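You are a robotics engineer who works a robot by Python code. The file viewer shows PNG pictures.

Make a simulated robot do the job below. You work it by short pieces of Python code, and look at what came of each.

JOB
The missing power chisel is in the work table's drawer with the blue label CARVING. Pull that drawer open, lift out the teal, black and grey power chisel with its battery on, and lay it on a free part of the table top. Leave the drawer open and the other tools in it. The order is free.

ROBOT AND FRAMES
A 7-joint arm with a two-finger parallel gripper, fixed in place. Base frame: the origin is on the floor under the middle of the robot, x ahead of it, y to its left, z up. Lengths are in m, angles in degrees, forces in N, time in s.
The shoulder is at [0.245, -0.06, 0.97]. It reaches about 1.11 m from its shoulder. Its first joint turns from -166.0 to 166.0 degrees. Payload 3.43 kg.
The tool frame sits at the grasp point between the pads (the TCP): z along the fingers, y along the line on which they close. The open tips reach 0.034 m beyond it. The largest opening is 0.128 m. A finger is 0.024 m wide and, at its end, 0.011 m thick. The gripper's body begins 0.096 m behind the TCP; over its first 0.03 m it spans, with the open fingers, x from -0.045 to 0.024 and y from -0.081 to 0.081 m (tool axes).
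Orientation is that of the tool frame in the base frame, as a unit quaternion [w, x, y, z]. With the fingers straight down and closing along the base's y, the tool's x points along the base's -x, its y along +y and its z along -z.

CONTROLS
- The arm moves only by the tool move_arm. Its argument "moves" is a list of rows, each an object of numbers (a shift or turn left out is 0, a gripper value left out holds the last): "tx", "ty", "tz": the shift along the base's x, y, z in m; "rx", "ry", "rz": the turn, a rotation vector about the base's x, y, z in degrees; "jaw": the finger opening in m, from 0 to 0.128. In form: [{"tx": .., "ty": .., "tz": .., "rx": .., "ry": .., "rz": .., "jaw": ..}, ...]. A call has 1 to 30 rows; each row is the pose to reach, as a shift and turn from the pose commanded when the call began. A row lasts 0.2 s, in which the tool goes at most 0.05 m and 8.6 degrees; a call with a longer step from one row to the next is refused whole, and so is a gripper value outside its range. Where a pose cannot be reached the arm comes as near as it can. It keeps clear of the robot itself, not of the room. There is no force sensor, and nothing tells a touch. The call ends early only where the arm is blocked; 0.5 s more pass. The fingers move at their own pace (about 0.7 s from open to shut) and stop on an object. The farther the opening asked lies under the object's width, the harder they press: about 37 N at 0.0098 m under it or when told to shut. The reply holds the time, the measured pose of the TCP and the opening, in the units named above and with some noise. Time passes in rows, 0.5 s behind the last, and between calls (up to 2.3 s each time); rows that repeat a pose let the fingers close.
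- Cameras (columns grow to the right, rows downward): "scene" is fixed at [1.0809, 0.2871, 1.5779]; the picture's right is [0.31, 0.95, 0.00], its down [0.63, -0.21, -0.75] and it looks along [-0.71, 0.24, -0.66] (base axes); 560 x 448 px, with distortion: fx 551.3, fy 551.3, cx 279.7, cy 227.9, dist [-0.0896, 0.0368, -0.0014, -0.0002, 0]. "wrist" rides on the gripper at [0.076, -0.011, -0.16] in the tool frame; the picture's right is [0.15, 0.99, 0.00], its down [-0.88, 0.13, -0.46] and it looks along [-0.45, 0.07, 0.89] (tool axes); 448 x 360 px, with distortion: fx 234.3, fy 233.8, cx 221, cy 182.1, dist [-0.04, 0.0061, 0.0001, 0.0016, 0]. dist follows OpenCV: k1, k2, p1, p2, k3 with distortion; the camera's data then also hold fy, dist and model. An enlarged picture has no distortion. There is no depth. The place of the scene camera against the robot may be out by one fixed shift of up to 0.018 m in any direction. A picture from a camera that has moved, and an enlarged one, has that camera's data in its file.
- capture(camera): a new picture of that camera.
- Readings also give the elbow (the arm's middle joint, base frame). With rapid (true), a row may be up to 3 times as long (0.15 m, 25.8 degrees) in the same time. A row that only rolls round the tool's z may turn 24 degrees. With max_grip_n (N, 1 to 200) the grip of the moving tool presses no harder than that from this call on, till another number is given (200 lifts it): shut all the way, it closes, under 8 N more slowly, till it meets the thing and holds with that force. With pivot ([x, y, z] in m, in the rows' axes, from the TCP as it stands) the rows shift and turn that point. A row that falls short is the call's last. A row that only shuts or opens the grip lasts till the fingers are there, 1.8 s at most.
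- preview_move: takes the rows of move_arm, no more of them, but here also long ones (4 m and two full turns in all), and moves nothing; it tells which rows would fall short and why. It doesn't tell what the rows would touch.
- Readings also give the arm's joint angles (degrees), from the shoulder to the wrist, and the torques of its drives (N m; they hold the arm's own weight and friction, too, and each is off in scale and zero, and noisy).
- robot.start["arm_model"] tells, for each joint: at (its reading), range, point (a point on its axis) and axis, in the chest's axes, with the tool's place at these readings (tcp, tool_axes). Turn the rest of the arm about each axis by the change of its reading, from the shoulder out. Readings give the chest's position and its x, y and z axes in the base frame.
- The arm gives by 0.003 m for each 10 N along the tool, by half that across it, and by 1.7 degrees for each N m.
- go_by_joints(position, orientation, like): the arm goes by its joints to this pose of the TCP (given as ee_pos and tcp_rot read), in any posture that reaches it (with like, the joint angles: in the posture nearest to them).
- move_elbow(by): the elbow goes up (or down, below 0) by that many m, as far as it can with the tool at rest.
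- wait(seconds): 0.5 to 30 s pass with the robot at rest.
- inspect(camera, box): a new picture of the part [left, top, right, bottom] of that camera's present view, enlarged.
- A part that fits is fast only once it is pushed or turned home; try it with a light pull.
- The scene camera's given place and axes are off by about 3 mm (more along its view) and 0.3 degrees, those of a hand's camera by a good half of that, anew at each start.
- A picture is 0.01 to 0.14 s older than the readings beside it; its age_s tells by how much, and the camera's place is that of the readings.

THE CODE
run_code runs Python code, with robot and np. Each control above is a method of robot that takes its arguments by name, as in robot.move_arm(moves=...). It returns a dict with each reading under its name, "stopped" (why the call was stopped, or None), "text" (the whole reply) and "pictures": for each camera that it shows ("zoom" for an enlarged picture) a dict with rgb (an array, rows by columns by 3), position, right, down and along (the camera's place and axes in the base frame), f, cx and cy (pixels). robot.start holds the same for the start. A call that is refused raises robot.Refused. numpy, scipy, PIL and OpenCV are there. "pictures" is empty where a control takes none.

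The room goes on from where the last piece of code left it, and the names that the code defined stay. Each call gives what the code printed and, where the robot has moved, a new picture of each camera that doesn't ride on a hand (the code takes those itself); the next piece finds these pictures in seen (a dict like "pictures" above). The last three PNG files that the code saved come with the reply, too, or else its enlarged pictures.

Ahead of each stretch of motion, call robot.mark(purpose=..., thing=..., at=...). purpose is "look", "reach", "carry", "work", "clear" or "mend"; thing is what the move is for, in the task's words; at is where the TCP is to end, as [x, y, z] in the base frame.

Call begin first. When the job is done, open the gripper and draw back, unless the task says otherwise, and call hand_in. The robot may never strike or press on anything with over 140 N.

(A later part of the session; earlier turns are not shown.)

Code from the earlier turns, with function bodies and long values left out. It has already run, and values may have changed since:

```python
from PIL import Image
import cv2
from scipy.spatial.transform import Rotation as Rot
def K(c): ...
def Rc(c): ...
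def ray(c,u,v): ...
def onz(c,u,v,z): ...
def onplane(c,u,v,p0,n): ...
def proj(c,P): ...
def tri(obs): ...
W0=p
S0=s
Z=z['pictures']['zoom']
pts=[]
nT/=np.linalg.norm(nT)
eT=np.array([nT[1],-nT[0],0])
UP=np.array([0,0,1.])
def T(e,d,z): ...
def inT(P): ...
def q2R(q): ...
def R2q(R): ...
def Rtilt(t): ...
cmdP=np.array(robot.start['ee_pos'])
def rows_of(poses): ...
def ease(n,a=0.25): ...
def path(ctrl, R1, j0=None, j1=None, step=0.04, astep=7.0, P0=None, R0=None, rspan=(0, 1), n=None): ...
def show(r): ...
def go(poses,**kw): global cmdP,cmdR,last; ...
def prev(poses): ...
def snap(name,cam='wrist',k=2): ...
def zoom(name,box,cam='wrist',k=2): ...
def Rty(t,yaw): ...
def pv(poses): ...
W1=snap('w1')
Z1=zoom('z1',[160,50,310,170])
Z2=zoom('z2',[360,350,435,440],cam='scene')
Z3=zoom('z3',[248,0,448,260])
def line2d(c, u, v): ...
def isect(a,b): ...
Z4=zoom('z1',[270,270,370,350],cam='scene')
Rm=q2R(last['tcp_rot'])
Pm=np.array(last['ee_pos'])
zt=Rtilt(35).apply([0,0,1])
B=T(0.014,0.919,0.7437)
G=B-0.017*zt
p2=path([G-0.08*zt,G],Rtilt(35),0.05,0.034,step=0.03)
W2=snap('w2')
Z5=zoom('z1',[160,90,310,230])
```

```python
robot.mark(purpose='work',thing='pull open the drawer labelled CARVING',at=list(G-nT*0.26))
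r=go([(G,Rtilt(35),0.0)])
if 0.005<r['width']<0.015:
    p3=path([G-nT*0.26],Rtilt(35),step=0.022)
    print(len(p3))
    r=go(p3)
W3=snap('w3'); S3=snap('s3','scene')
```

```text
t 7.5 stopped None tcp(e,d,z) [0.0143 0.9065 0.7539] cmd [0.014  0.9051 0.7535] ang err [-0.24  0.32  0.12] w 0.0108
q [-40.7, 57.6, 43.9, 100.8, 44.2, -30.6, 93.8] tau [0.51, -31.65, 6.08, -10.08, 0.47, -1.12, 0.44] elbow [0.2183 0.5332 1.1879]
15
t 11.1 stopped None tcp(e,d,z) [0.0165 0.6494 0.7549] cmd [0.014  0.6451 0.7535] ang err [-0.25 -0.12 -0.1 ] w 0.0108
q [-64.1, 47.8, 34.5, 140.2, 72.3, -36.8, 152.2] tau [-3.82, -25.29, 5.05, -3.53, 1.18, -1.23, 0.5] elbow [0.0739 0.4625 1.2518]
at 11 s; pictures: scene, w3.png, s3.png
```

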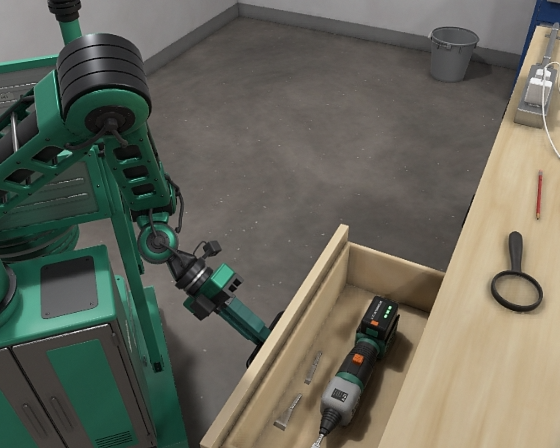

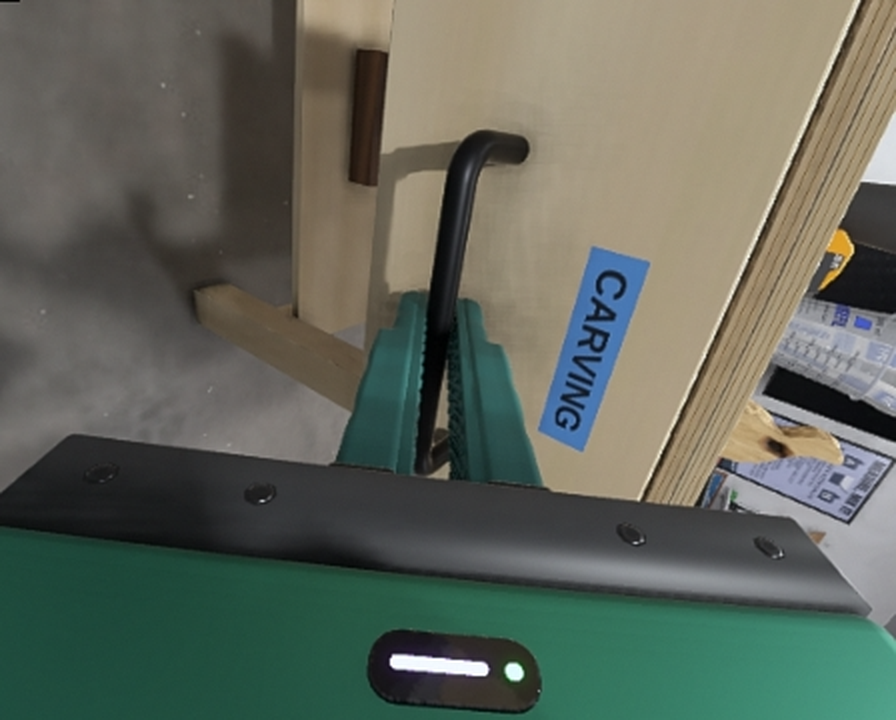

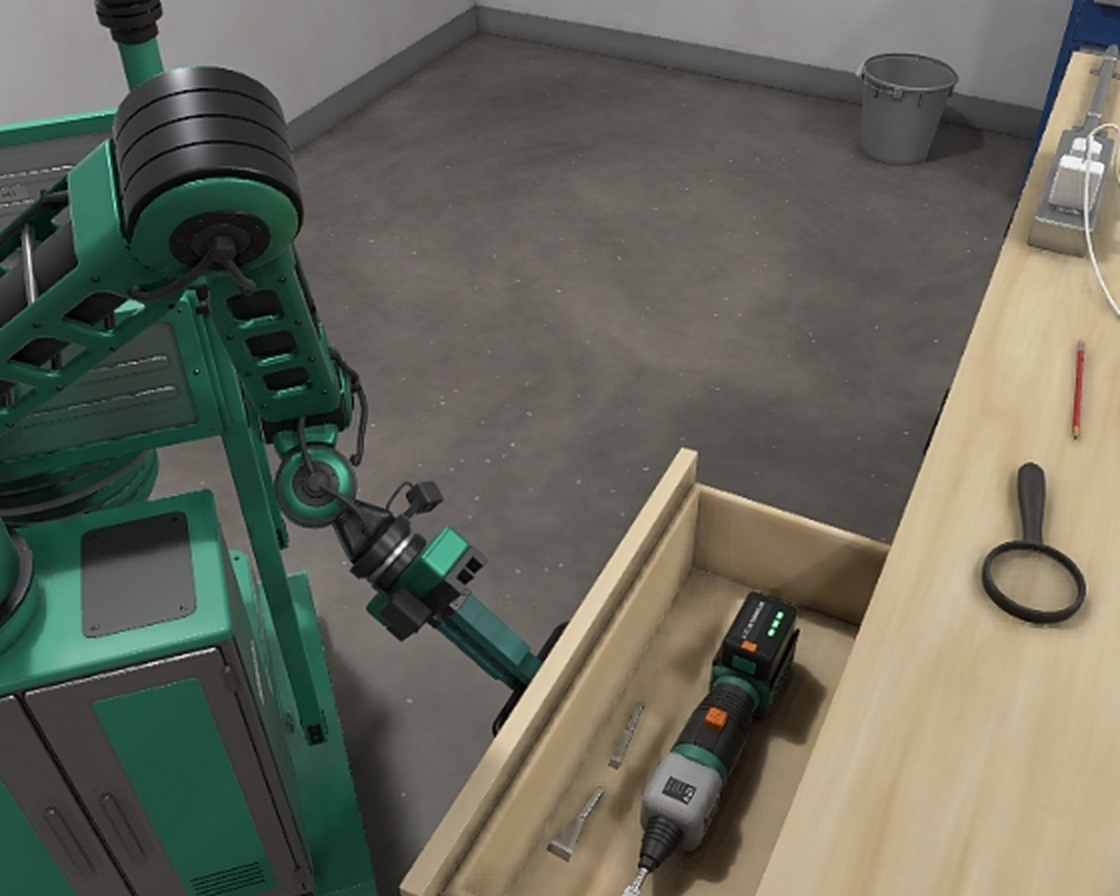

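```python
Z7=zoom('z1',[290,280,440,448],cam='scene'); Z8=zoom('z2',[190,210,470,448],cam='scene')
for nm,u,v in [('front top far',688,452),('front top near',410,890),('side top far',700,487)]:
    for zz in (0.82,0.835): print(nm,inT(onz(S3,u/2,v/2,zz)))
print('floor corner',inT(onplane(S3,694/2,568/2,nT*0.725,nT)),inT(onplane(S3,700/2,487/2,nT*0.725,nT)))
for nm,u,v in [('batt end',775,605),('switch',715,718),('grey',680,795),('nose',648,862),('blade1',630,735),('blade2',580,820)]:
    for zz in (0.69,0.72,0.75): print(nm,inT(onz(S3,u/2,v/2,zz)))
```

```text
front top far [-0.2695  0.7004  0.82  ]
front top far [-0.2531  0.7057  0.835 ]
front top near [0.2692 0.7004 0.82  ]
front top near [0.275  0.7057 0.835 ]
side top far [-0.2253  0.731   0.82  ]
side top far [-0.2097  0.7357  0.835 ]
floor corner [-0.2587  0.725   0.6648] [-0.2451  0.725   0.8008]
batt end [-0.2249  0.8283  0.69  ]
batt end [-0.1984  0.833   0.72  ]
batt end [-0.1718  0.8378  0.75  ]
switch [-0.0622  0.8225  0.69  ]
switch [-0.0412  0.8274  0.72  ]
switch [-0.0202  0.8324  0.75  ]
grey [0.0308 0.8242 0.69  ]
grey [0.0486 0.8291 0.72  ]
grey [0.0665 0.8339 0.75  ]
nose [0.1043 0.8245 0.69  ]
nose [0.1197 0.8294 0.72  ]
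nose [0.1351 0.8342 0.75  ]
blade1 [-0.0081  0.7571  0.69  ]
blade1 [0.0111 0.7642 0.72  ]
blade1 [0.0303 0.7713 0.75  ]
blade2 [0.0941 0.754  0.69  ]
blade2 [0.1098 0.7613 0.72  ]
blade2 [0.1255 0.7685 0.75  ]
at 11 s; pictures: z1.png, z2.png
```

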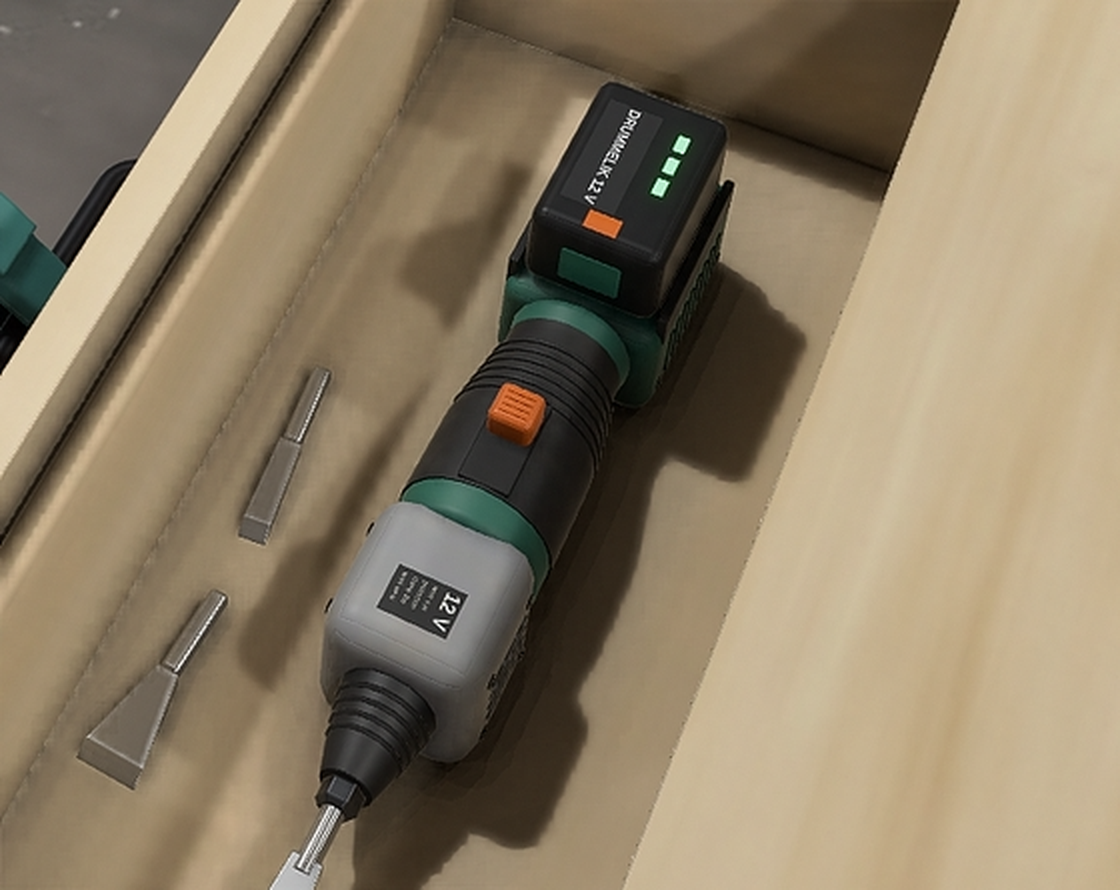

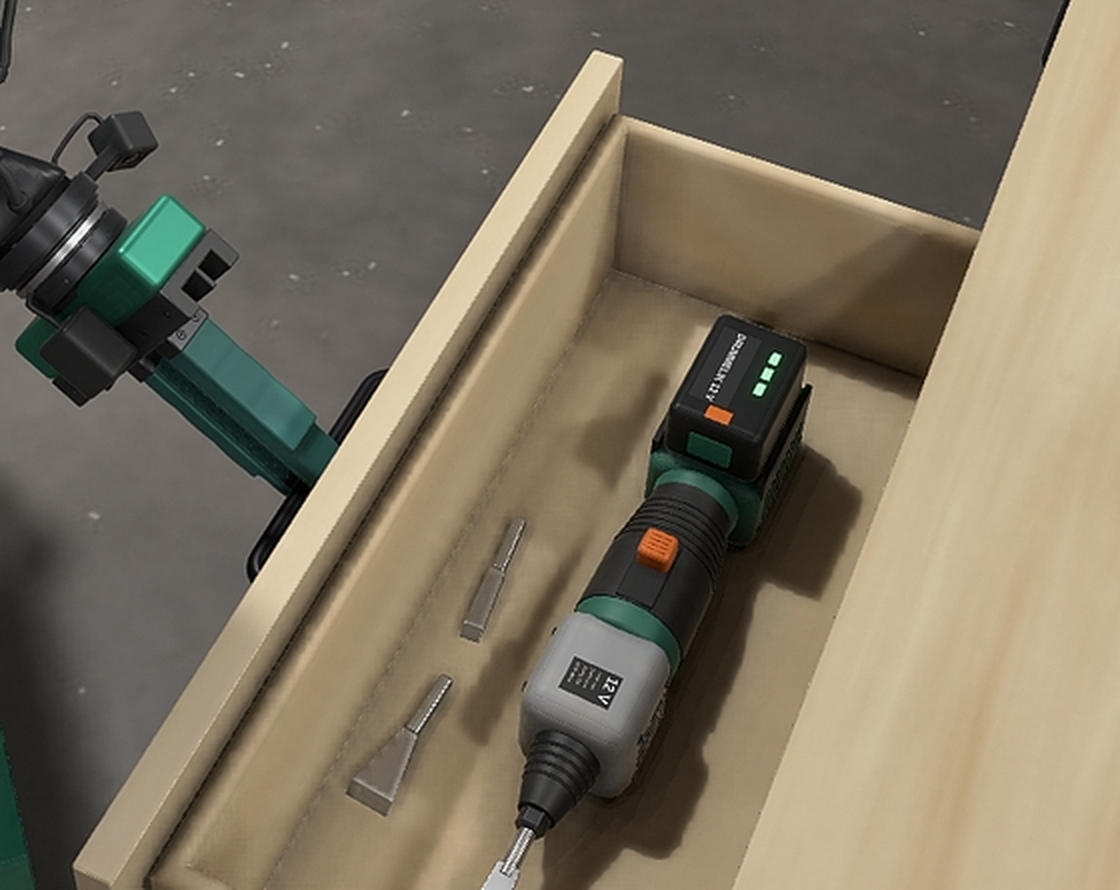

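```python
ZT=0.875
for nm,u,v in [('mag near',1045,622),('mag left',982,575),('mag right',1085,585),('pic corner',1119,895),('pic right',1119,650),('pencil',1076,438)]:
    print(nm,inT(onz(S3,u/2,v/2,ZT)))
for nm,u,v in [('mag',640,108),('tape a',617,295),('tape b',586,376),('beaker a',578,393),('beaker b',541,470),('wood a',527,524),('wood b',497,585),('black',476,598),('black2',475,615),('tumbler',640,250)]:
    print(nm,inT(onz(Z3,u/2,v/2,ZT)))
def topview(c,name,z=ZT,er=(-0.3,0.7),dr=(0.85,1.45),ppm=900):
    es=np.arange(er[0],er[1],1/ppm); ds=np.arange(dr[1],dr[0],-1/ppm)
    E,D=np.meshgrid(es,ds); P=E.reshape(-1,1)*eT+D.reshape(-1,1)*nT+UP*z
    uv=proj(c,P).astype(np.float32); q=(P-c['position'])@Rc(c)
    bad=(q[:,2]<=0.01)|(np.hypot(q[:,0],q[:,1])>1.6*q[:,2]); uv[bad]=-10
    im=cv2.remap(c['rgb'],uv[:,0].reshape(E.shape),uv[:,1].reshape(E.shape),cv2.INTER_CUBIC).copy()
    for e in np.arange(np.ceil(er[0]*10)/10,er[1],0.1):
        x=int((e-er[0])*ppm); cv2.line(im,(x,0),(x,im.shape[0]),(255,0,0),1); cv2.putText(im,'%.1f'%e,(x+2,12),0,0.45,(255,0,0))
    for d in np.arange(np.ceil(dr[0]*10)/10,dr[1],0.1):
        y=int((dr[1]-d)*ppm); cv2.line(im,(0,y),(im.shape[1],y),(255,0,0),1); cv2.putText(im,'%.1f'%d,(2,y-2),0,0.45,(255,0,0))
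    Image.fromarray(im).save(name+'.png')
topview(Z3,'t1');topview(S3,'t2')
```

```text
mag near [-0.1437  1.0677  0.875 ]
mag left [-0.1739  1.009   0.875 ]
mag right [-0.2021  1.0931  0.875 ]
pic corner [0.0827 1.1531 0.875 ]
pic right [-0.14    1.1283  0.875 ]
pencil [-0.4039  1.0599  0.875 ]
mag [-0.1363  1.1006  0.875 ]
tape a [-0.0164  1.3592  0.875 ]
tape b [0.0683 1.3634 0.875 ]
beaker a [0.0851 1.3504 0.875 ]
beaker b [0.1581 1.2861 0.875 ]
wood a [0.247 1.348 0.875]
wood b [0.3047 1.2852 0.875 ]
black [0.2601 1.1629 0.875 ]
black2 [0.3005 1.1986 0.875 ]
tumbler [-0.0596  1.409   0.875 ]
at 11 s; pictures: t1.png, t2.png
```

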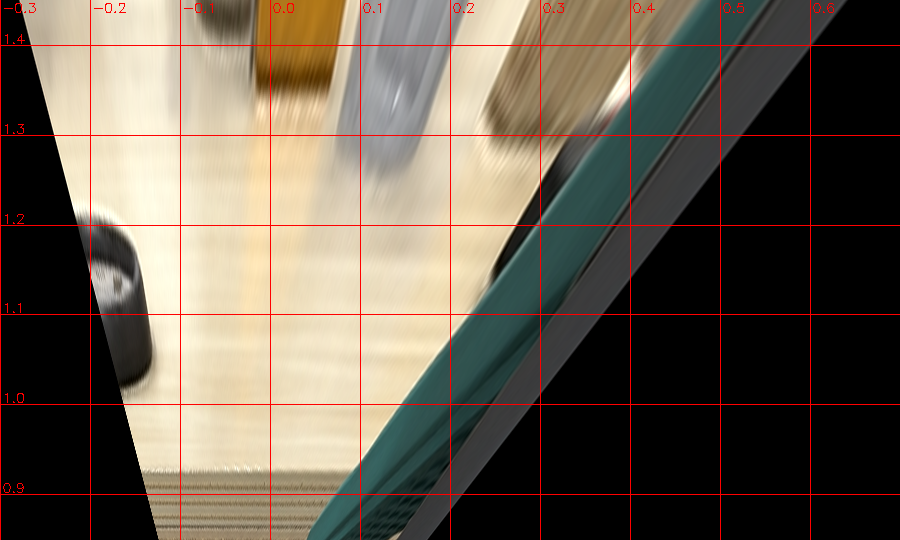

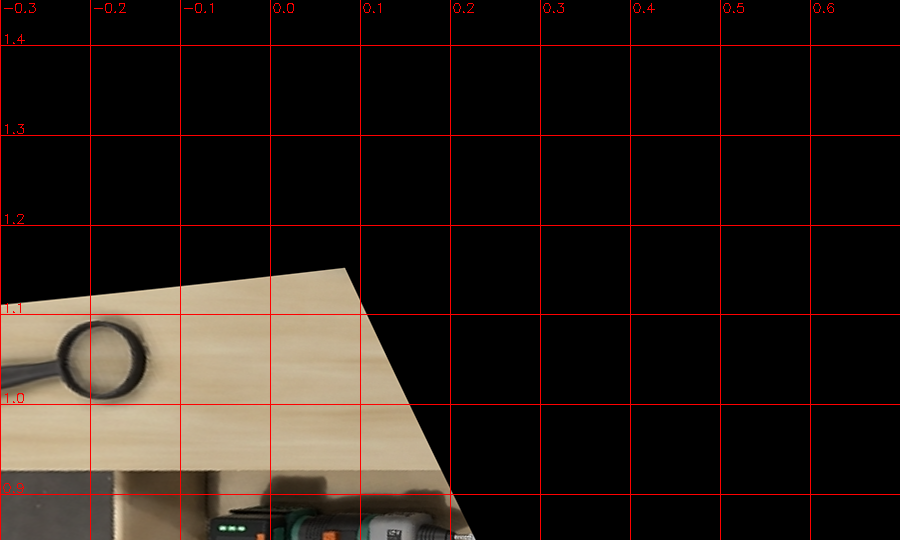

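```python
def Rg(t,lean=0,yaw=0):  # lean: fingers point toward +e
    return Rot.from_rotvec([0,0,np.radians(yaw)])*Rtilt(t)*Rot.from_rotvec([0,-np.radians(lean),0])
print(inT(Rg(60,10).apply([0,0,1])))
R0w=q2R(robot.start['tcp_rot']);camt=R0w.inv().apply(W0['position']-np.array(robot.start['ee_pos']));camR=R0w.inv().as_matrix()@Rc(W0)
def fakecam(P,R):
    c=dict(W0);c['position']=P+R.apply(camt);M=R.as_matrix()@camR;c['right'],c['down'],c['along']=M.T;return c
def handpts(P,R,j):
    L=[]
    for s in (-1,1):
        for x in (-.012,.012):
            for z in np.linspace(-.096,.034,14):
                th=0.011 if z>0 else 0.018
                L+=[[x,s*j/2,z],[x,s*(j/2+th),z]]
        for x in (-.045,.024):
            for z in np.linspace(-.17,-.096,8): L.append([x,s*max(0.072,j/2+.018),z])
    return np.array([inT(p) for p in P+R.apply(L)])
def boxd(p,lo,hi): return np.linalg.norm(np.maximum(0,np.maximum(np.array(lo)-p,p-np.array(hi))),axis=1).min()
def clear(poses,j=None):
    for P,R,jj in poses:
        j=jj if jj is not None else j
        h=handpts(P,R,j)
        print(inT(P).round(3),round(j,3),'bar %.3f front %.3f box %.3f table %.3f'%(boxd(h,[-.06,.655,.739],[.085,.667,.751]),boxd(h,[-.255,.695,.67],[.277,.715,.836]),boxd(h,[-.25,.715,.67],[.27,.73,.812]),boxd(h,[-2,.921,.838],[1,2,.877])))
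Gp=cmdP.copy()
L=T(0.0,0.70,0.935);RL=Rg(60,8)
p4=path([Gp-0.05*zt,T(0.01,0.60,0.86),T(0.0,0.65,0.925),L],RL,step=0.035,rspan=(0.08,1))
p4=[(Gp,Rtilt(35),0.034)]+[(P,R,None) for P,R,_ in p4]
print(pv(p4)); clear(p4)
c=fakecam(L,RL)
im=cv2.resize(W2['rgb'],None,fx=2,fy=2).copy()
for e in np.arange(0,0.41,0.1):
    for d in (0.93,1.0,1.1,1.2):
        u,v=proj(c,T(e,d,ZT))[0]*2; cv2.circle(im,(int(u),int(v)),4,(255,0,0),-1); cv2.putText(im,'%.1f'%e,(int(u)+4,int(v)),0,0.4,(255,255,0))
for e in np.arange(-0.2,0.21,0.05):
    u,v=proj(c,T(e,0.825,0.72))[0]*2; cv2.circle(im,(int(u),int(v)),4,(0,0,255),-1)
Image.fromarray(im).save('t1.png')
```

```text
[ 0.1736  0.4924 -0.8529]
every row is in reach
[0.014 0.645 0.753] 0.034 bar 0.008 front 0.006 box 0.026 table 0.246
[0.014 0.638 0.76 ] 0.034 bar 0.009 front 0.013 box 0.033 table 0.251
[0.013 0.624 0.779] 0.034 bar 0.014 front 0.027 box 0.047 table 0.259
[0.012 0.617 0.81 ] 0.034 bar 0.033 front 0.034 box 0.054 table 0.261
[0.009 0.619 0.842] 0.034 bar 0.056 front 0.032 box 0.058 table 0.257
[0.006 0.63  0.872] 0.034 bar 0.080 front 0.036 box 0.067 table 0.247
[0.004 0.646 0.899] 0.034 bar 0.104 front 0.048 box 0.078 table 0.231
[0.001 0.67  0.921] 0.034 bar 0.126 front 0.050 box 0.081 table 0.211
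[0.    0.691 0.932] 0.034 bar 0.138 front 0.053 box 0.081 table 0.192
[0.    0.7   0.935] 0.034 bar 0.142 front 0.054 box 0.081 table 0.184
at 11 s; pictures: scene, t1.png
```

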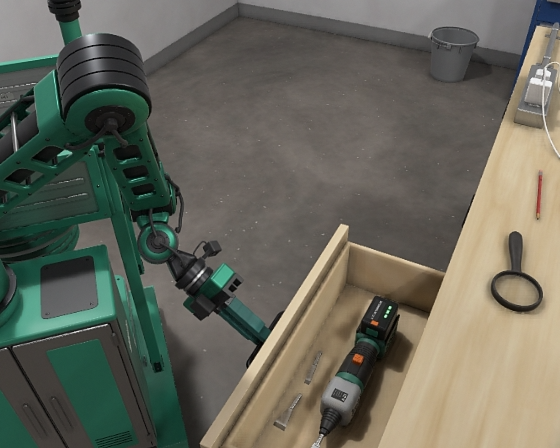

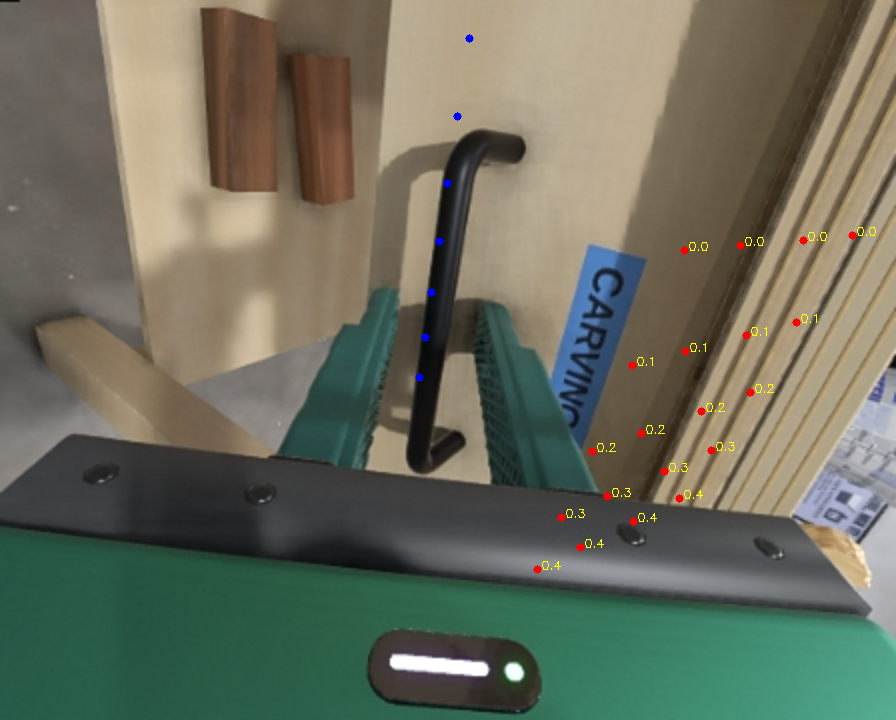

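```python
L=T(0.01,0.705,0.94);RL=Rg(60,10)
p4=path([Gp-0.065*zt,T(0.012,0.60,0.86),T(0.01,0.65,0.93),L],RL,step=0.033,rspan=(0.08,1))
p4=[(Gp,Rtilt(35),0.034)]+[(P,R,None) for P,R,_ in p4]
t=pv(p4);print(t)
if t.startswith('every'):
    robot.mark(purpose='clear',thing='handle of the drawer labelled CARVING',at=list(L))
    r=go(p4)
    W4=snap('w4'); S4=robot.capture(camera='scene')['pictures']['scene']
    Z9=zoom('z1',[130,0,320,200]); Z10=zoom('z2',[268,100,448,280])
```

```text
every row is in reach
t 14.8 stopped None tcp(e,d,z) [0.01   0.7068 0.9408] cmd [0.01  0.705 0.94 ] ang err [ 0.18  0.21 -0.34] w 0.0336
q [-48.7, 24.1, 43.3, 111.0, 49.0, 22.6, 103.9] tau [-0.4, -21.26, 3.59, -13.24, 0.72, -0.45, 0.14] elbow [0.1745 0.3395 1.3736]
at 15 s; pictures: scene, w4.png, z1.png, z2.png
```

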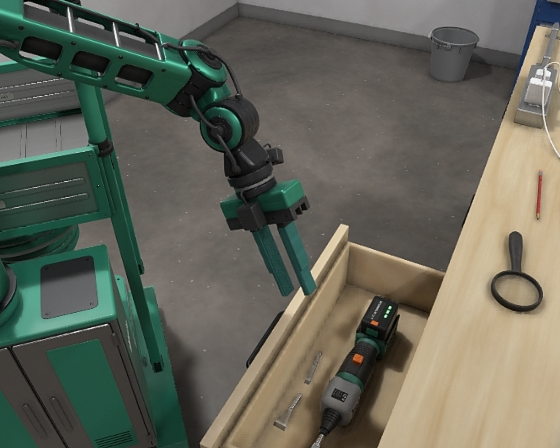

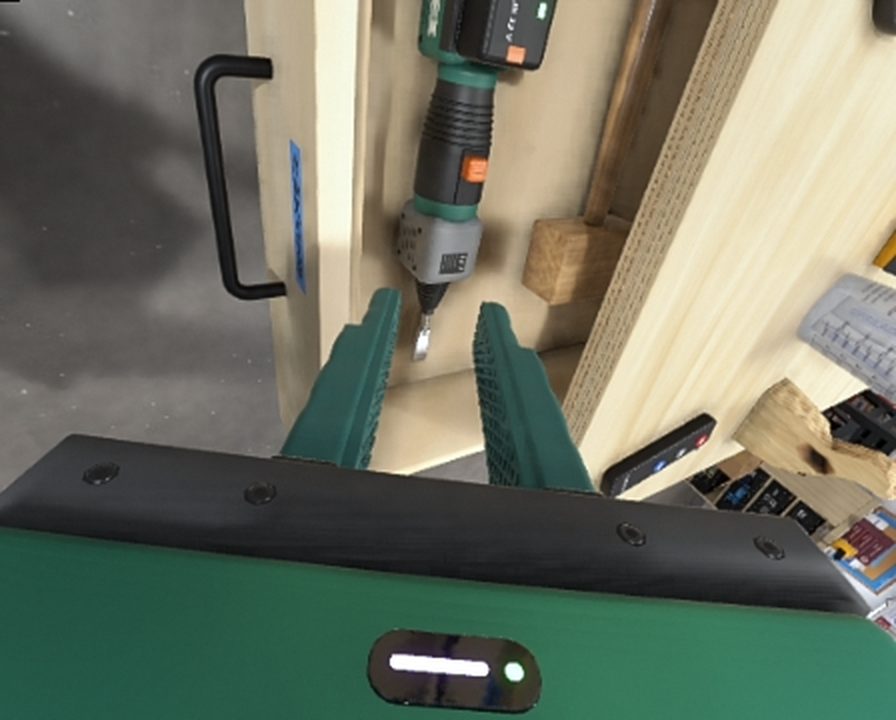

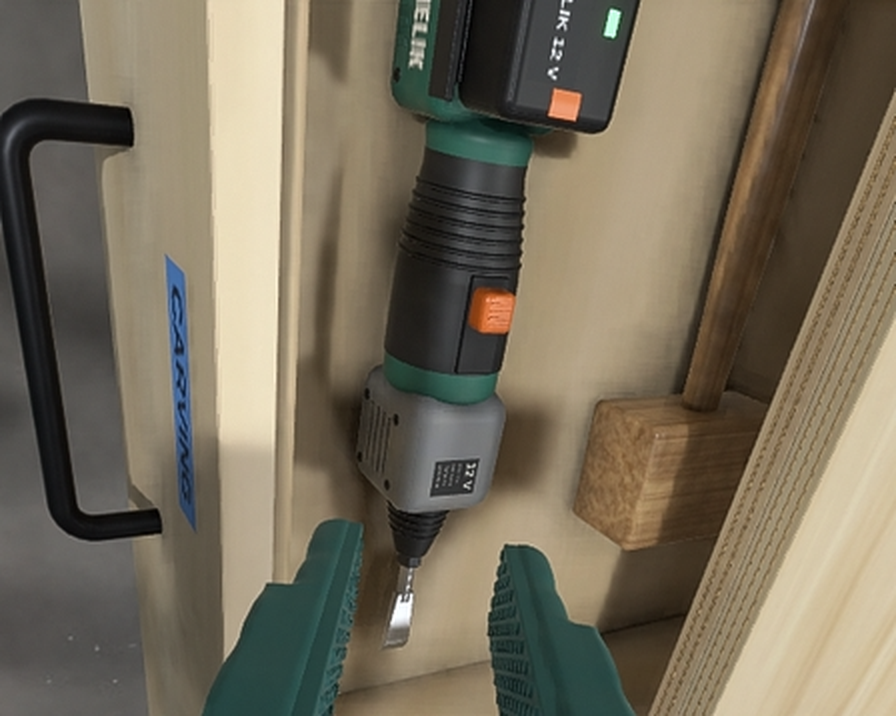

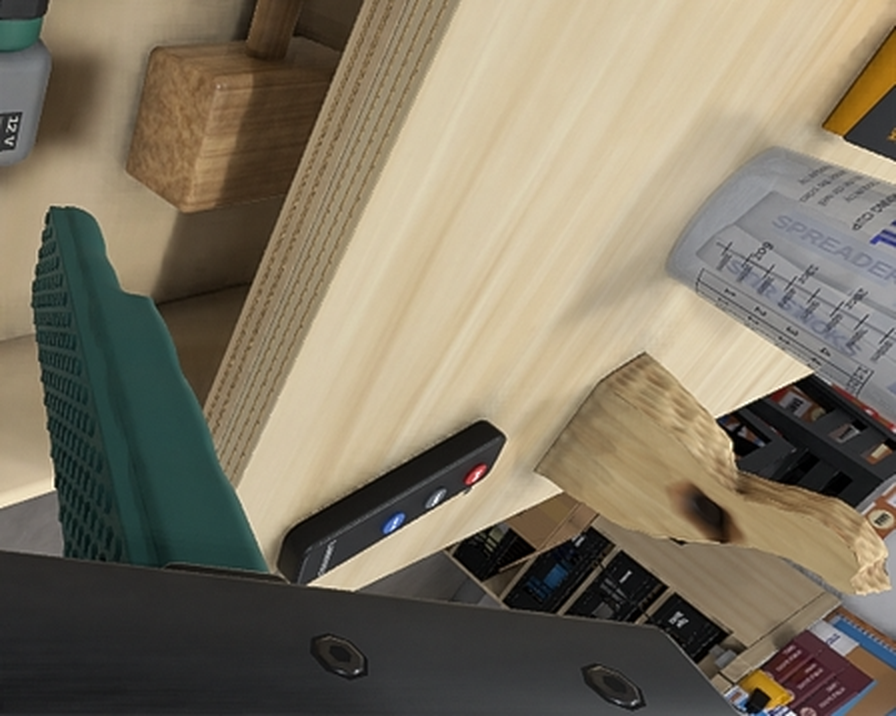

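```python
Z7=zoom('z1',[290,280,440,448],cam='scene')
for nm,a,b in [('batt orange',(602,223),(565,104)),('led',(660,188),(611,23)),('switch top',(519,404),(500,311)),('label c1',(400,564),(436,458)),('label c2',(464,590),(478,461)),('label c3',(446,640),(472,494)),('label c4',(376,610),(430,493)),('nose',(335,800),(408,563)),('blade root',(303,864),(404,597))]:
    P,e=tri([(Z7,a[0]/2,a[1]/2),(Z9,b[0]/2,b[1]/2)]);print(nm,inT(P),e)
print('tip',[inT(onz(Z9,396/2,647/2,z)) for z in (0.71,0.72,0.73)])
print('batt end',[inT(onz(Z7,u/2,v/2,0.765)) for u,v in [(605,83),(727,120)]])
print('mallet',[inT(onz(Z9,u/2,v/2,0.69)) for u,v in [(598,402),(575,513)]])
# cylinder silhouettes
for nm,a,b in [('front',(402,495),(386,350)),]:
    pass
sl,sr=line2d(Z7,405/2,490/2),line2d(Z7,553/2,560/2)
wl,wr=line2d(Z9,387/2,330/2),line2d(Z9,507/2,345/2)
def mid(a,b):
    u=a[1]/np.linalg.norm(a[1])+b[1]/np.linalg.norm(b[1]); ang=np.arccos(a[1]@b[1]/np.linalg.norm(a[1])/np.linalg.norm(b[1])); return (a[0],u/np.linalg.norm(u)),ang
(ms,a1),(mw,a2)=mid(sl,sr),mid(wl,wr); C=isect(ms,mw); print('axis d,z',C,'diam',a1*np.linalg.norm(C-ms[0]),a2*np.linalg.norm(C-mw[0]))
for v,ul,ur in [(150,425,530),(185,417,525),(245,401,522),(300,390,515),(360,384,503)]:
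    a=onz(Z9,ul/2,v/2,C[1]);b=onz(Z9,ur/2,(v+12)/2,C[1]); m,ang=mid(line2d(Z9,ul/2,v/2),line2d(Z9,ur/2,(v+12)/2)); print(v,inT((a+b)/2),ang*np.linalg.norm(C-m[0]))
topview(W4,'t1',er=(-0.3,0.5),dr=(0.85,1.45),ppm=1100)
```

```text
batt orange [-0.083   0.8348  0.7812] [array([-4.4,  2.6]), array([ 4.7, -3.4])]
led [-0.1076  0.8481  0.7804] [array([-4.5,  3. ]), array([ 5.2, -4. ])]
switch top [-0.0089  0.833   0.7669] [array([-4.7,  1.8]), array([ 3.7, -2.3])]
label c1 [0.0599 0.8185 0.7573] [array([-4.7,  1.1]), array([ 3. , -1.7])]
label c2 [0.0617 0.8408 0.7602] [array([-5.6,  1.6]), array([ 3.5, -2. ])]
label c3 [0.08   0.842  0.7586] [array([-5.7,  1.5]), array([ 3.3, -1.9])]
label c4 [0.0783 0.8181 0.7567] [array([-4.3,  0.9]), array([ 2.5, -1.5])]
nose [0.1324 0.827  0.7327] [array([-6.5,  1. ]), array([ 3.3, -1.9])]
blade root [0.1553 0.8271 0.7322] [array([-5.3,  0.6]), array([ 2.5, -1.5])]
tip [array([0.2111, 0.8368, 0.71  ]), array([0.2024, 0.8308, 0.72  ]), array([0.1937, 0.8247, 0.73  ])]
batt end [array([-0.164 ,  0.8129,  0.765 ]), array([-0.1671,  0.8597,  0.765 ])]
mallet [array([0.0686, 0.9665, 0.69  ]), array([0.1449, 0.9723, 0.69  ])]
axis d,z [0.8332 0.723 ] diam 0.05498686150353022 0.0566365112027407
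150 [-0.0561  0.836   0.723 ] 0.04379649957267421
185 [-0.0432  0.8354  0.723 ] 0.046049287344833136
245 [-0.0196  0.8354  0.723 ] 0.05357334120291958
300 [0.0038 0.8351 0.723 ] 0.05744595581981762
360 [0.0314 0.835  0.723 ] 0.05713630316868303
at 15 s; pictures: z1.png, t1.png
```

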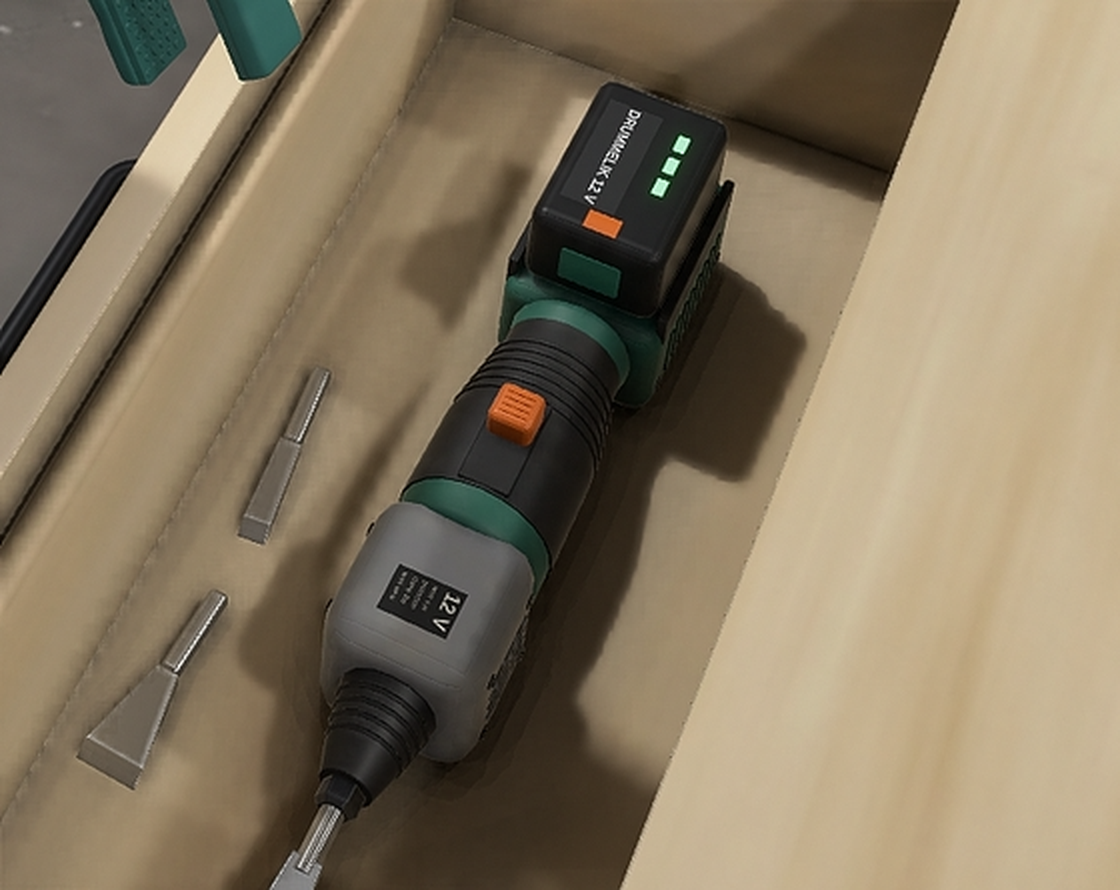

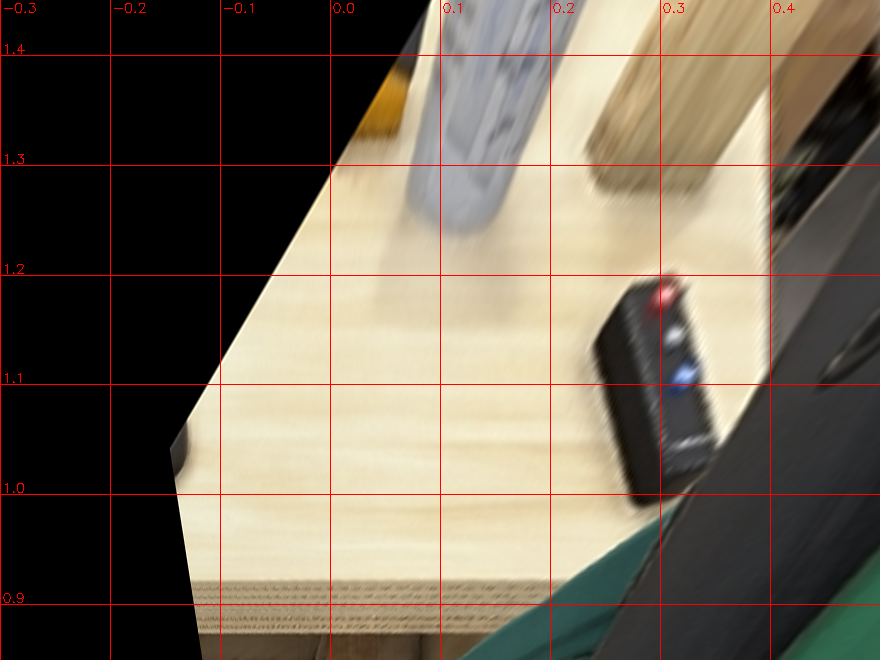

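```python
from scipy.optimize import least_squares
feat=[('batt orange',(602,223),(565,104)),('led',(660,188),(611,23)),('switch top',(519,404),(500,311)),('label c1',(400,564),(436,458)),('label c2',(464,590),(478,461)),('label c3',(446,640),(472,494)),('label c4',(376,610),(430,493)),('nose',(335,800),(408,563)),('blade root',(303,864),(404,597))]
tips=[(Z4,(570,705),T(0.0139,0.7512,0.8653)+Rtilt(35).apply([0,-0.025,0.034])),(Z7,(162,63.5),T(0.01,0.706,0.9404)+RL.apply([0,-0.0168,0.034]))]
def sh(c,x): c=dict(c);c['position']=np.array(c['position'])+x;return c
def res(x):
    o=[]
    for c,uv,P in tips: o+=list((proj(sh(c,x),P)[0]-np.array(uv)/2)/c['f']*0.95/0.0012)
    for nm,a,b in feat[:4]+feat[-1:]:
        P,e=tri([(sh(Z7,x),a[0]/2,a[1]/2),(Z9,b[0]/2,b[1]/2)]); 
        w=ray(Z7,a[0]/2,a[1]/2); dv=P-sh(Z7,x)['position']; o+=list((dv-w*(dv@w))/0.002)
    o+=list(x/0.01); return np.array(o)
sol=least_squares(res,np.zeros(3),diff_step=None,x_scale=0.001); SH=sol.x; print('shift',SH,inT(SH),res(SH).round(1))
for nm,a,b in feat:
    P,e=tri([(sh(Z7,SH),a[0]/2,a[1]/2),(Z9,b[0]/2,b[1]/2)]);print(nm,inT(P),e)
sl,sr=line2d(sh(Z7,SH),405/2,490/2),line2d(sh(Z7,SH),553/2,560/2)
(ms,a1),(mw,a2)=mid(sl,sr),mid(wl,wr); C=isect(ms,mw); print('axis d,z',C,'diam',a1*np.linalg.norm(C-ms[0]),a2*np.linalg.norm(C-mw[0]))
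for v,ul,ur in [(125,427,534),(150,425,530),(185,417,525),(245,401,522),(300,390,515),(360,384,503),(385,384,498)]:
    a=onz(Z9,ul/2,v/2,C[1]);b=onz(Z9,ur/2,(v+12)/2,C[1]); print(v,inT((a+b)/2))
print('tip',inT(onz(Z9,396/2,647/2,C[1])))
print('batt end',[inT(onz(sh(Z7,SH),u/2,v/2,0.78)) for u,v in [(605,83),(727,120)]])
print('edge',isect(line2d(sh(S0,SH),*pts[-5]),line2d(Z10,457/2,2)),isect(line2d(Z3,220,260),line2d(Z10,240/2,490/2)),isect(line2d(Z3,299,5),line2d(Z10,457/2,2)))
print('floor corner',inT(onplane(sh(Z7,SH),455/2,18/2,nT*0.727,nT)))
print('blades',[inT(onz(sh(Z7,SH),u/2,v/2,0.695)) for u,v in [(322,372),(253,535),(218,595),(135,785)]])
```

```text
shift [-0.0068 -0.0028 -0.0066] [-0.0028 -0.0068 -0.0066] [-0.8 -0.1  1.3 -0.2  0.  -0.5 -0.2  0.  -0.6 -0.3 -0.  -0.4 -0.1 -0.1
 -0.3 -0.1 -0.1 -0.4 -0.  -0.7 -0.3 -0.7]
batt orange [-0.0815  0.8309  0.7832] [array([-1.3,  0.7]), array([ 1.4, -1. ])]
led [-0.1057  0.8439  0.7826] [array([-1.5,  1. ]), array([ 1.8, -1.4])]
switch top [-0.008   0.8293  0.7687] [array([-1.2,  0.4]), array([ 0.9, -0.6])]
label c1 [0.0602 0.8152 0.7589] [array([-0.9,  0.2]), array([ 0.6, -0.3])]
label c2 [0.062  0.8372 0.7618] [array([-1.8,  0.4]), array([ 1.1, -0.6])]
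label c3 [0.0802 0.8384 0.7602] [array([-1.8,  0.4]), array([ 1. , -0.6])]
label c4 [0.0785 0.8148 0.7582] [array([-0.4,  0. ]), array([ 0.2, -0.1])]
nose [0.1323 0.8237 0.7344] [array([-2.5,  0.3]), array([ 1.3, -0.7])]
blade root [0.1551 0.8237 0.734 ] [array([-1.3,  0.1]), array([ 0.6, -0.4])]
axis d,z [0.8286 0.7304] diam 0.05408692128082703 0.05539239654404811
125 [-0.0656  0.8311  0.7304]
150 [-0.0569  0.8314  0.7304]
185 [-0.0443  0.8308  0.7304]
245 [-0.0212  0.8308  0.7304]
300 [0.0016 0.8305 0.7304]
360 [0.0287 0.8304 0.7304]
385 [0.0406 0.831  0.7304]
tip [0.1934 0.8245 0.7304]
batt end [array([-0.1476,  0.8102,  0.78  ]), array([-0.1506,  0.8558,  0.78  ])]
edge [0.9218 0.876 ] [0.928  0.8753] [0.9209 0.8766]
floor corner [-0.226   0.727   0.6986]
blades [array([-0.0411,  0.7475,  0.695 ]), array([0.0333, 0.7534, 0.695 ]), array([0.0604, 0.7525, 0.695 ]), array([0.136 , 0.7579, 0.695 ])]
at 15 s; pictures: none, as the robot has not moved
```

```python
Z8s=sh(Z8,SH)
print('front top outer',isect(line2d(Z8s,592/2,55/2),line2d(Z9,211/2,100/2)),'inner',isect(line2d(Z8s,622/2,62/2),line2d(Z9,280/2,100/2)))
print('box top inner',isect(line2d(Z8s,624/2,125/2),line2d(Z9,299/2,100/2)),isect(line2d(Z8s,400/2,505/2),line2d(Z9,298/2,300/2)))
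# rail ends in tool axes
cT=dict(W0);cT['position']=camt;cT['right'],cT['down'],cT['along']=camR.T
print('rail',onz(cT,70/2,435/2,-0.096),onz(cT,795/2,517/2,-0.096))
am=robot.start['arm_model'];CP=np.array(robot.start['chest position']);CA=np.array(robot.start['chest axes']).T
q0=np.array(am['at']);AX=np.array(am['axis']);AX/=np.linalg.norm(AX,axis=1)[:,None];PT=np.array(am['point']);lim=np.array(am['range'])
def fk(q):
    R=np.eye(3);t=np.zeros(3);J=[]
    for i in range(7):
        J.append(CP+CA@(R@PT[i]+t))
        Ri=Rot.from_rotvec(AX[i]*np.radians(q[i]-q0[i])).as_matrix(); t=R@(PT[i]-Ri@PT[i])+t; R=R@Ri
    return CP+CA@(R@np.array(am['tcp'])+t),Rot.from_matrix(CA@R@np.array(am['tool_axes']).T),J
print(fk(last['joint angles'])[0],last['ee_pos'])
def ik(P,R,qs):
    f=lambda q:(lambda a:np.r_[(a[0]-P)*100,(a[1]*R.inv()).as_rotvec()*30,(q-qs)*1e-4])(fk(q))
    s=least_squares(f,np.clip(qs,lim[:,0]+.1,lim[:,1]-.1),bounds=(lim[:,0],lim[:,1])); return s.x,np.linalg.norm(s.fun[:6])/100
qs=np.array([-40,60,20,40,0,60,60.])
for t,le,yw in [(90,0,0),(80,0,0),(80,-10,0),(80,-20,0),(80,-30,0),(80,-20,-15),(80,-30,-20),(80,0,15)]:
    R=Rg(t,le,yw); o=[]
    for za in (0.908,0.94):
        P=T(0.03,1.2,za)-0.016*R.apply([0,0,1]); lo,hi=0.85,1.2
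        for k in range(8):
            m=(lo+hi)/2;q,er=ik(T(0.03,m,za)-0.016*R.apply([0,0,1]),R,qs)
            if er<0.0005: lo=m
            else: hi=m
        o.append(round(lo,3))
    print(t,le,yw,o)
```

```text
front top outer [0.6923 0.8317] inner [0.7093 0.8315]
box top inner [0.7223 0.8104] [0.7238 0.8113]
rail [ 0.0199 -0.0655 -0.096 ] [ 0.0201  0.0657 -0.096 ]
[0.4946 0.4919 0.9474] [0.5076, 0.492, 0.9408]
90 0 0 [0.95, 0.942]
80 0 0 [0.998, 0.988]
80 -10 0 [1.006, 0.998]
80 -20 0 [1.013, 1.006]
80 -30 0 [1.018, 1.011]
80 -20 -15 [1.033, 1.026]
80 -30 -20 [1.059, 1.052]
80 0 15 [0.998, 0.989]
at 15 s; pictures: none, as the robot has not moved
```

```python
R2=Rg(78,-12,-1.5); z2=R2.apply([0,0,1])
A=T(-0.012,0.8297,0.731); OFF=0.018
G2=A-OFF*z2
def handpts(P,R,j):
    L=[]
    for s in (-1,1):
        for x in (-.012,.012):
            for z in np.linspace(-.096,.034,14):
                th=0.011 if z>0 else 0.018
                L+=[[x,s*j/2,z],[x,s*(j/2+th),z]]
        for x in (-.024,.024):
            for z in np.linspace(-.17,-.096,12): L.append([x,s*max(0.067,j/2+.018),z])
    return np.array([inT(p) for p in P+R.apply(L)])
def clear(poses,j=None):
    for P,R,jj in poses:
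        j=jj if jj is not None else j
        h=handpts(P,R,j)
        print(inT(P).round(3),round(j,3),'front %.3f box %.3f table %.3f batt %.3f low %.3f'%(boxd(h,[-.255,.692,.67],[.277,.710,.833]),boxd(h,[-.25,.71,.67],[.27,.724,.812]),boxd(h,[-2,.921,.838],[1,2,.877]),boxd(h,[-.155,.80,.7],[-.068,.863,.784]),h[:,2].min()))
p5=path([G2+T(0.012,-0.05,0.2),G2+T(0.012,0.0,0.18),G2+T(0.008,0,0.09),G2],R2,step=0.033,rspan=(0,0.55))
js=np.interp(np.arange(len(p5)),[0,4],[0.045,0.08]); p5=[(P,R,j) for (P,R,_),j in zip(p5,js)]
clear(p5); print(pv(p5))
def place_pose(e,d,yaw,dz=0):
    Rz=Rot.from_rotvec([0,0,np.radians(yaw+1.5)]); R=Rz*R2
    return T(e,d,0.876+0.032+dz)-OFF*R.apply([0,0,1]),R
for e,d,yaw in [(0.04,1.0,-8),(0.04,1.01,-8),(0.04,1.02,-10),(0.04,1.03,-10),(0.04,1.04,-10)]:
    Ph,Rp=place_pose(e,d,yaw,0.035);Pp,_=place_pose(e,d,yaw)
    print(e,d,yaw,pv(p5+[(G2+UP*0.1,R2,None),(G2+UP*0.22,R2,None),(Ph,Rp,None),(Pp,Rp,None),(Pp-0.08*Rp.apply([0,0,1]),Rp,None)]))
```

```text
[0.009 0.713 0.941] 0.045 front 0.061 box 0.082 table 0.169 batt 0.162 low 0.894
[0.008 0.733 0.941] 0.054 front 0.060 box 0.081 table 0.147 batt 0.152 low 0.893
[0.006 0.762 0.937] 0.062 front 0.062 box 0.078 table 0.116 batt 0.136 low 0.889
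[0.004 0.789 0.922] 0.071 front 0.062 box 0.070 table 0.082 batt 0.116 low 0.874
[0.002 0.808 0.897] 0.08 front 0.060 box 0.057 table 0.055 batt 0.091 low 0.849
[0.    0.818 0.867] 0.08 front 0.056 box 0.052 table 0.046 batt 0.068 low 0.822
[-0.002  0.823  0.837] 0.08 front 0.053 box 0.044 table 0.042 batt 0.050 low 0.791
[-0.004  0.825  0.805] 0.08 front 0.048 box 0.039 table 0.042 batt 0.045 low 0.760
[-0.006  0.826  0.776] 0.08 front 0.035 box 0.034 table 0.048 batt 0.043 low 0.730
[-0.008  0.826  0.756] 0.08 front 0.029 box 0.024 table 0.049 batt 0.041 low 0.711
[-0.008  0.826  0.748] 0.08 front 0.028 box 0.019 table 0.049 batt 0.040 low 0.703
every row is in reach
0.04 1.0 -8 every row is in reach
0.04 1.01 -8 every row is in reach
0.04 1.02 -10 would fall short: row 14 (row 14: the arm is stretched; short by 0.007 m and 0.0 degrees; another posture of the arm reaches the last pose)
0.04 1.03 -10 would fall short: row 14, 15, 16 (row 14: the arm is stretched; short by 0.019 m and 1.0 degrees; no clear posture reaches the last pose from here; it does with the tool turned by [30.0, -5.0, 0.0] degrees about the base axes)
0.04 1.04 -10 would fall short: row 14, 15, 16 (row 14: the arm is stretched; short by 0.031 m and 1.0 degrees; no clear posture reaches the last pose from here; it does with the tool turned by [30.0, -5.0, 0.0] degrees about the base axes)
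at 15 s; pictures: scene
```

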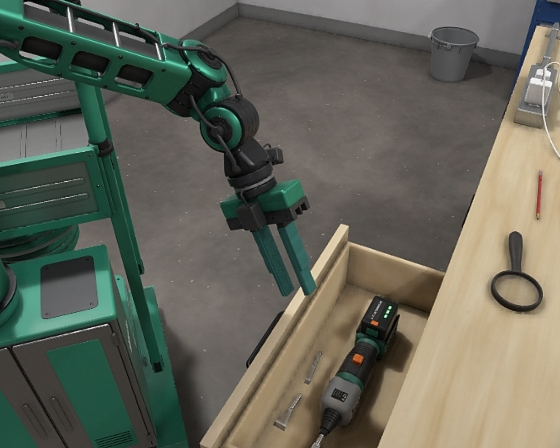

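```python
top=onz(Z8s,624/2,125/2,0.811);print(inT(top))
for z in (0.685,0.69,0.695,0.70,0.705): print(z,inT(onz(Z8s,611/2,270/2,z)),inT(onz(sh(Z7,SH),455/2,18/2,z)))
# floor/side-wall joint on the +e side seen by the wrist camera; wall at the mirror place about the handle's centre
ew=2*0.0135-inT(top)[0]
print(ew,[inT(onplane(W4,u/2,v/2,eT*ew,eT)) for u,v in [(392,387),(470,370),(580,343),(400,470),(480,452)]])
print('head low edge',[inT(onplane(Z9,u/2,v/2,nT*0.798,nT)) for u,v in [(366,380),(358,460)]])
```

```text
[-0.2281  0.7225  0.811 ]
0.685 [-0.2369  0.7221  0.685 ] [-0.2382  0.7233  0.685 ]
0.69 [-0.2324  0.7234  0.69  ] [-0.2337  0.7247  0.69  ]
0.695 [-0.2279  0.7248  0.695 ] [-0.2292  0.726   0.695 ]
0.7 [-0.2235  0.7261  0.7   ] [-0.2248  0.7274  0.7   ]
0.705 [-0.219   0.7275  0.705 ] [-0.2203  0.7287  0.705 ]
0.2550918129595153 [array([0.2551, 0.8143, 0.6952]), array([0.2551, 0.9188, 0.6968]), array([0.2551, 1.1073, 0.6937]), array([0.2551, 0.7729, 0.8083]), array([0.2551, 0.8578, 0.8171])]
head low edge [array([0.0403, 0.798 , 0.7131]), array([0.0815, 0.798 , 0.7122])]
at 15 s; pictures: none, as the robot has not moved
```

```python
OFF=0.016; G2=A-OFF*z2
p5=path([G2+T(0.012,-0.05,0.2),G2+T(0.012,-0.002,0.18),G2+T(0.008,-0.003,0.09),G2],R2,step=0.03,rspan=(0,0.55))
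js=np.interp(np.arange(len(p5)),[0,4],[0.045,0.08]); p5=[(P,R,j) for (P,R,_),j in zip(p5,js)]
robot.mark(purpose='reach',thing='power chisel',at=list(G2))
r=go(p5)
W5=snap('w5'); Z11=zoom('z1',[280,240,450,448],cam='scene')
```

```text
t 17.5 stopped None tcp(e,d,z) [-0.0102  0.8269  0.7471] cmd [-0.0088  0.8264  0.7463] ang err [-0.49 -0.08 -0.11] w 0.0801
q [-38.1, 52.1, 41.8, 90.1, 28.1, 26.0, 90.8] tau [-0.65, -28.78, 5.97, -10.13, -0.31, -0.45, 0.02] elbow [0.2323 0.5101 1.2258]
at 18 s; pictures: scene, w5.png, z1.png
```

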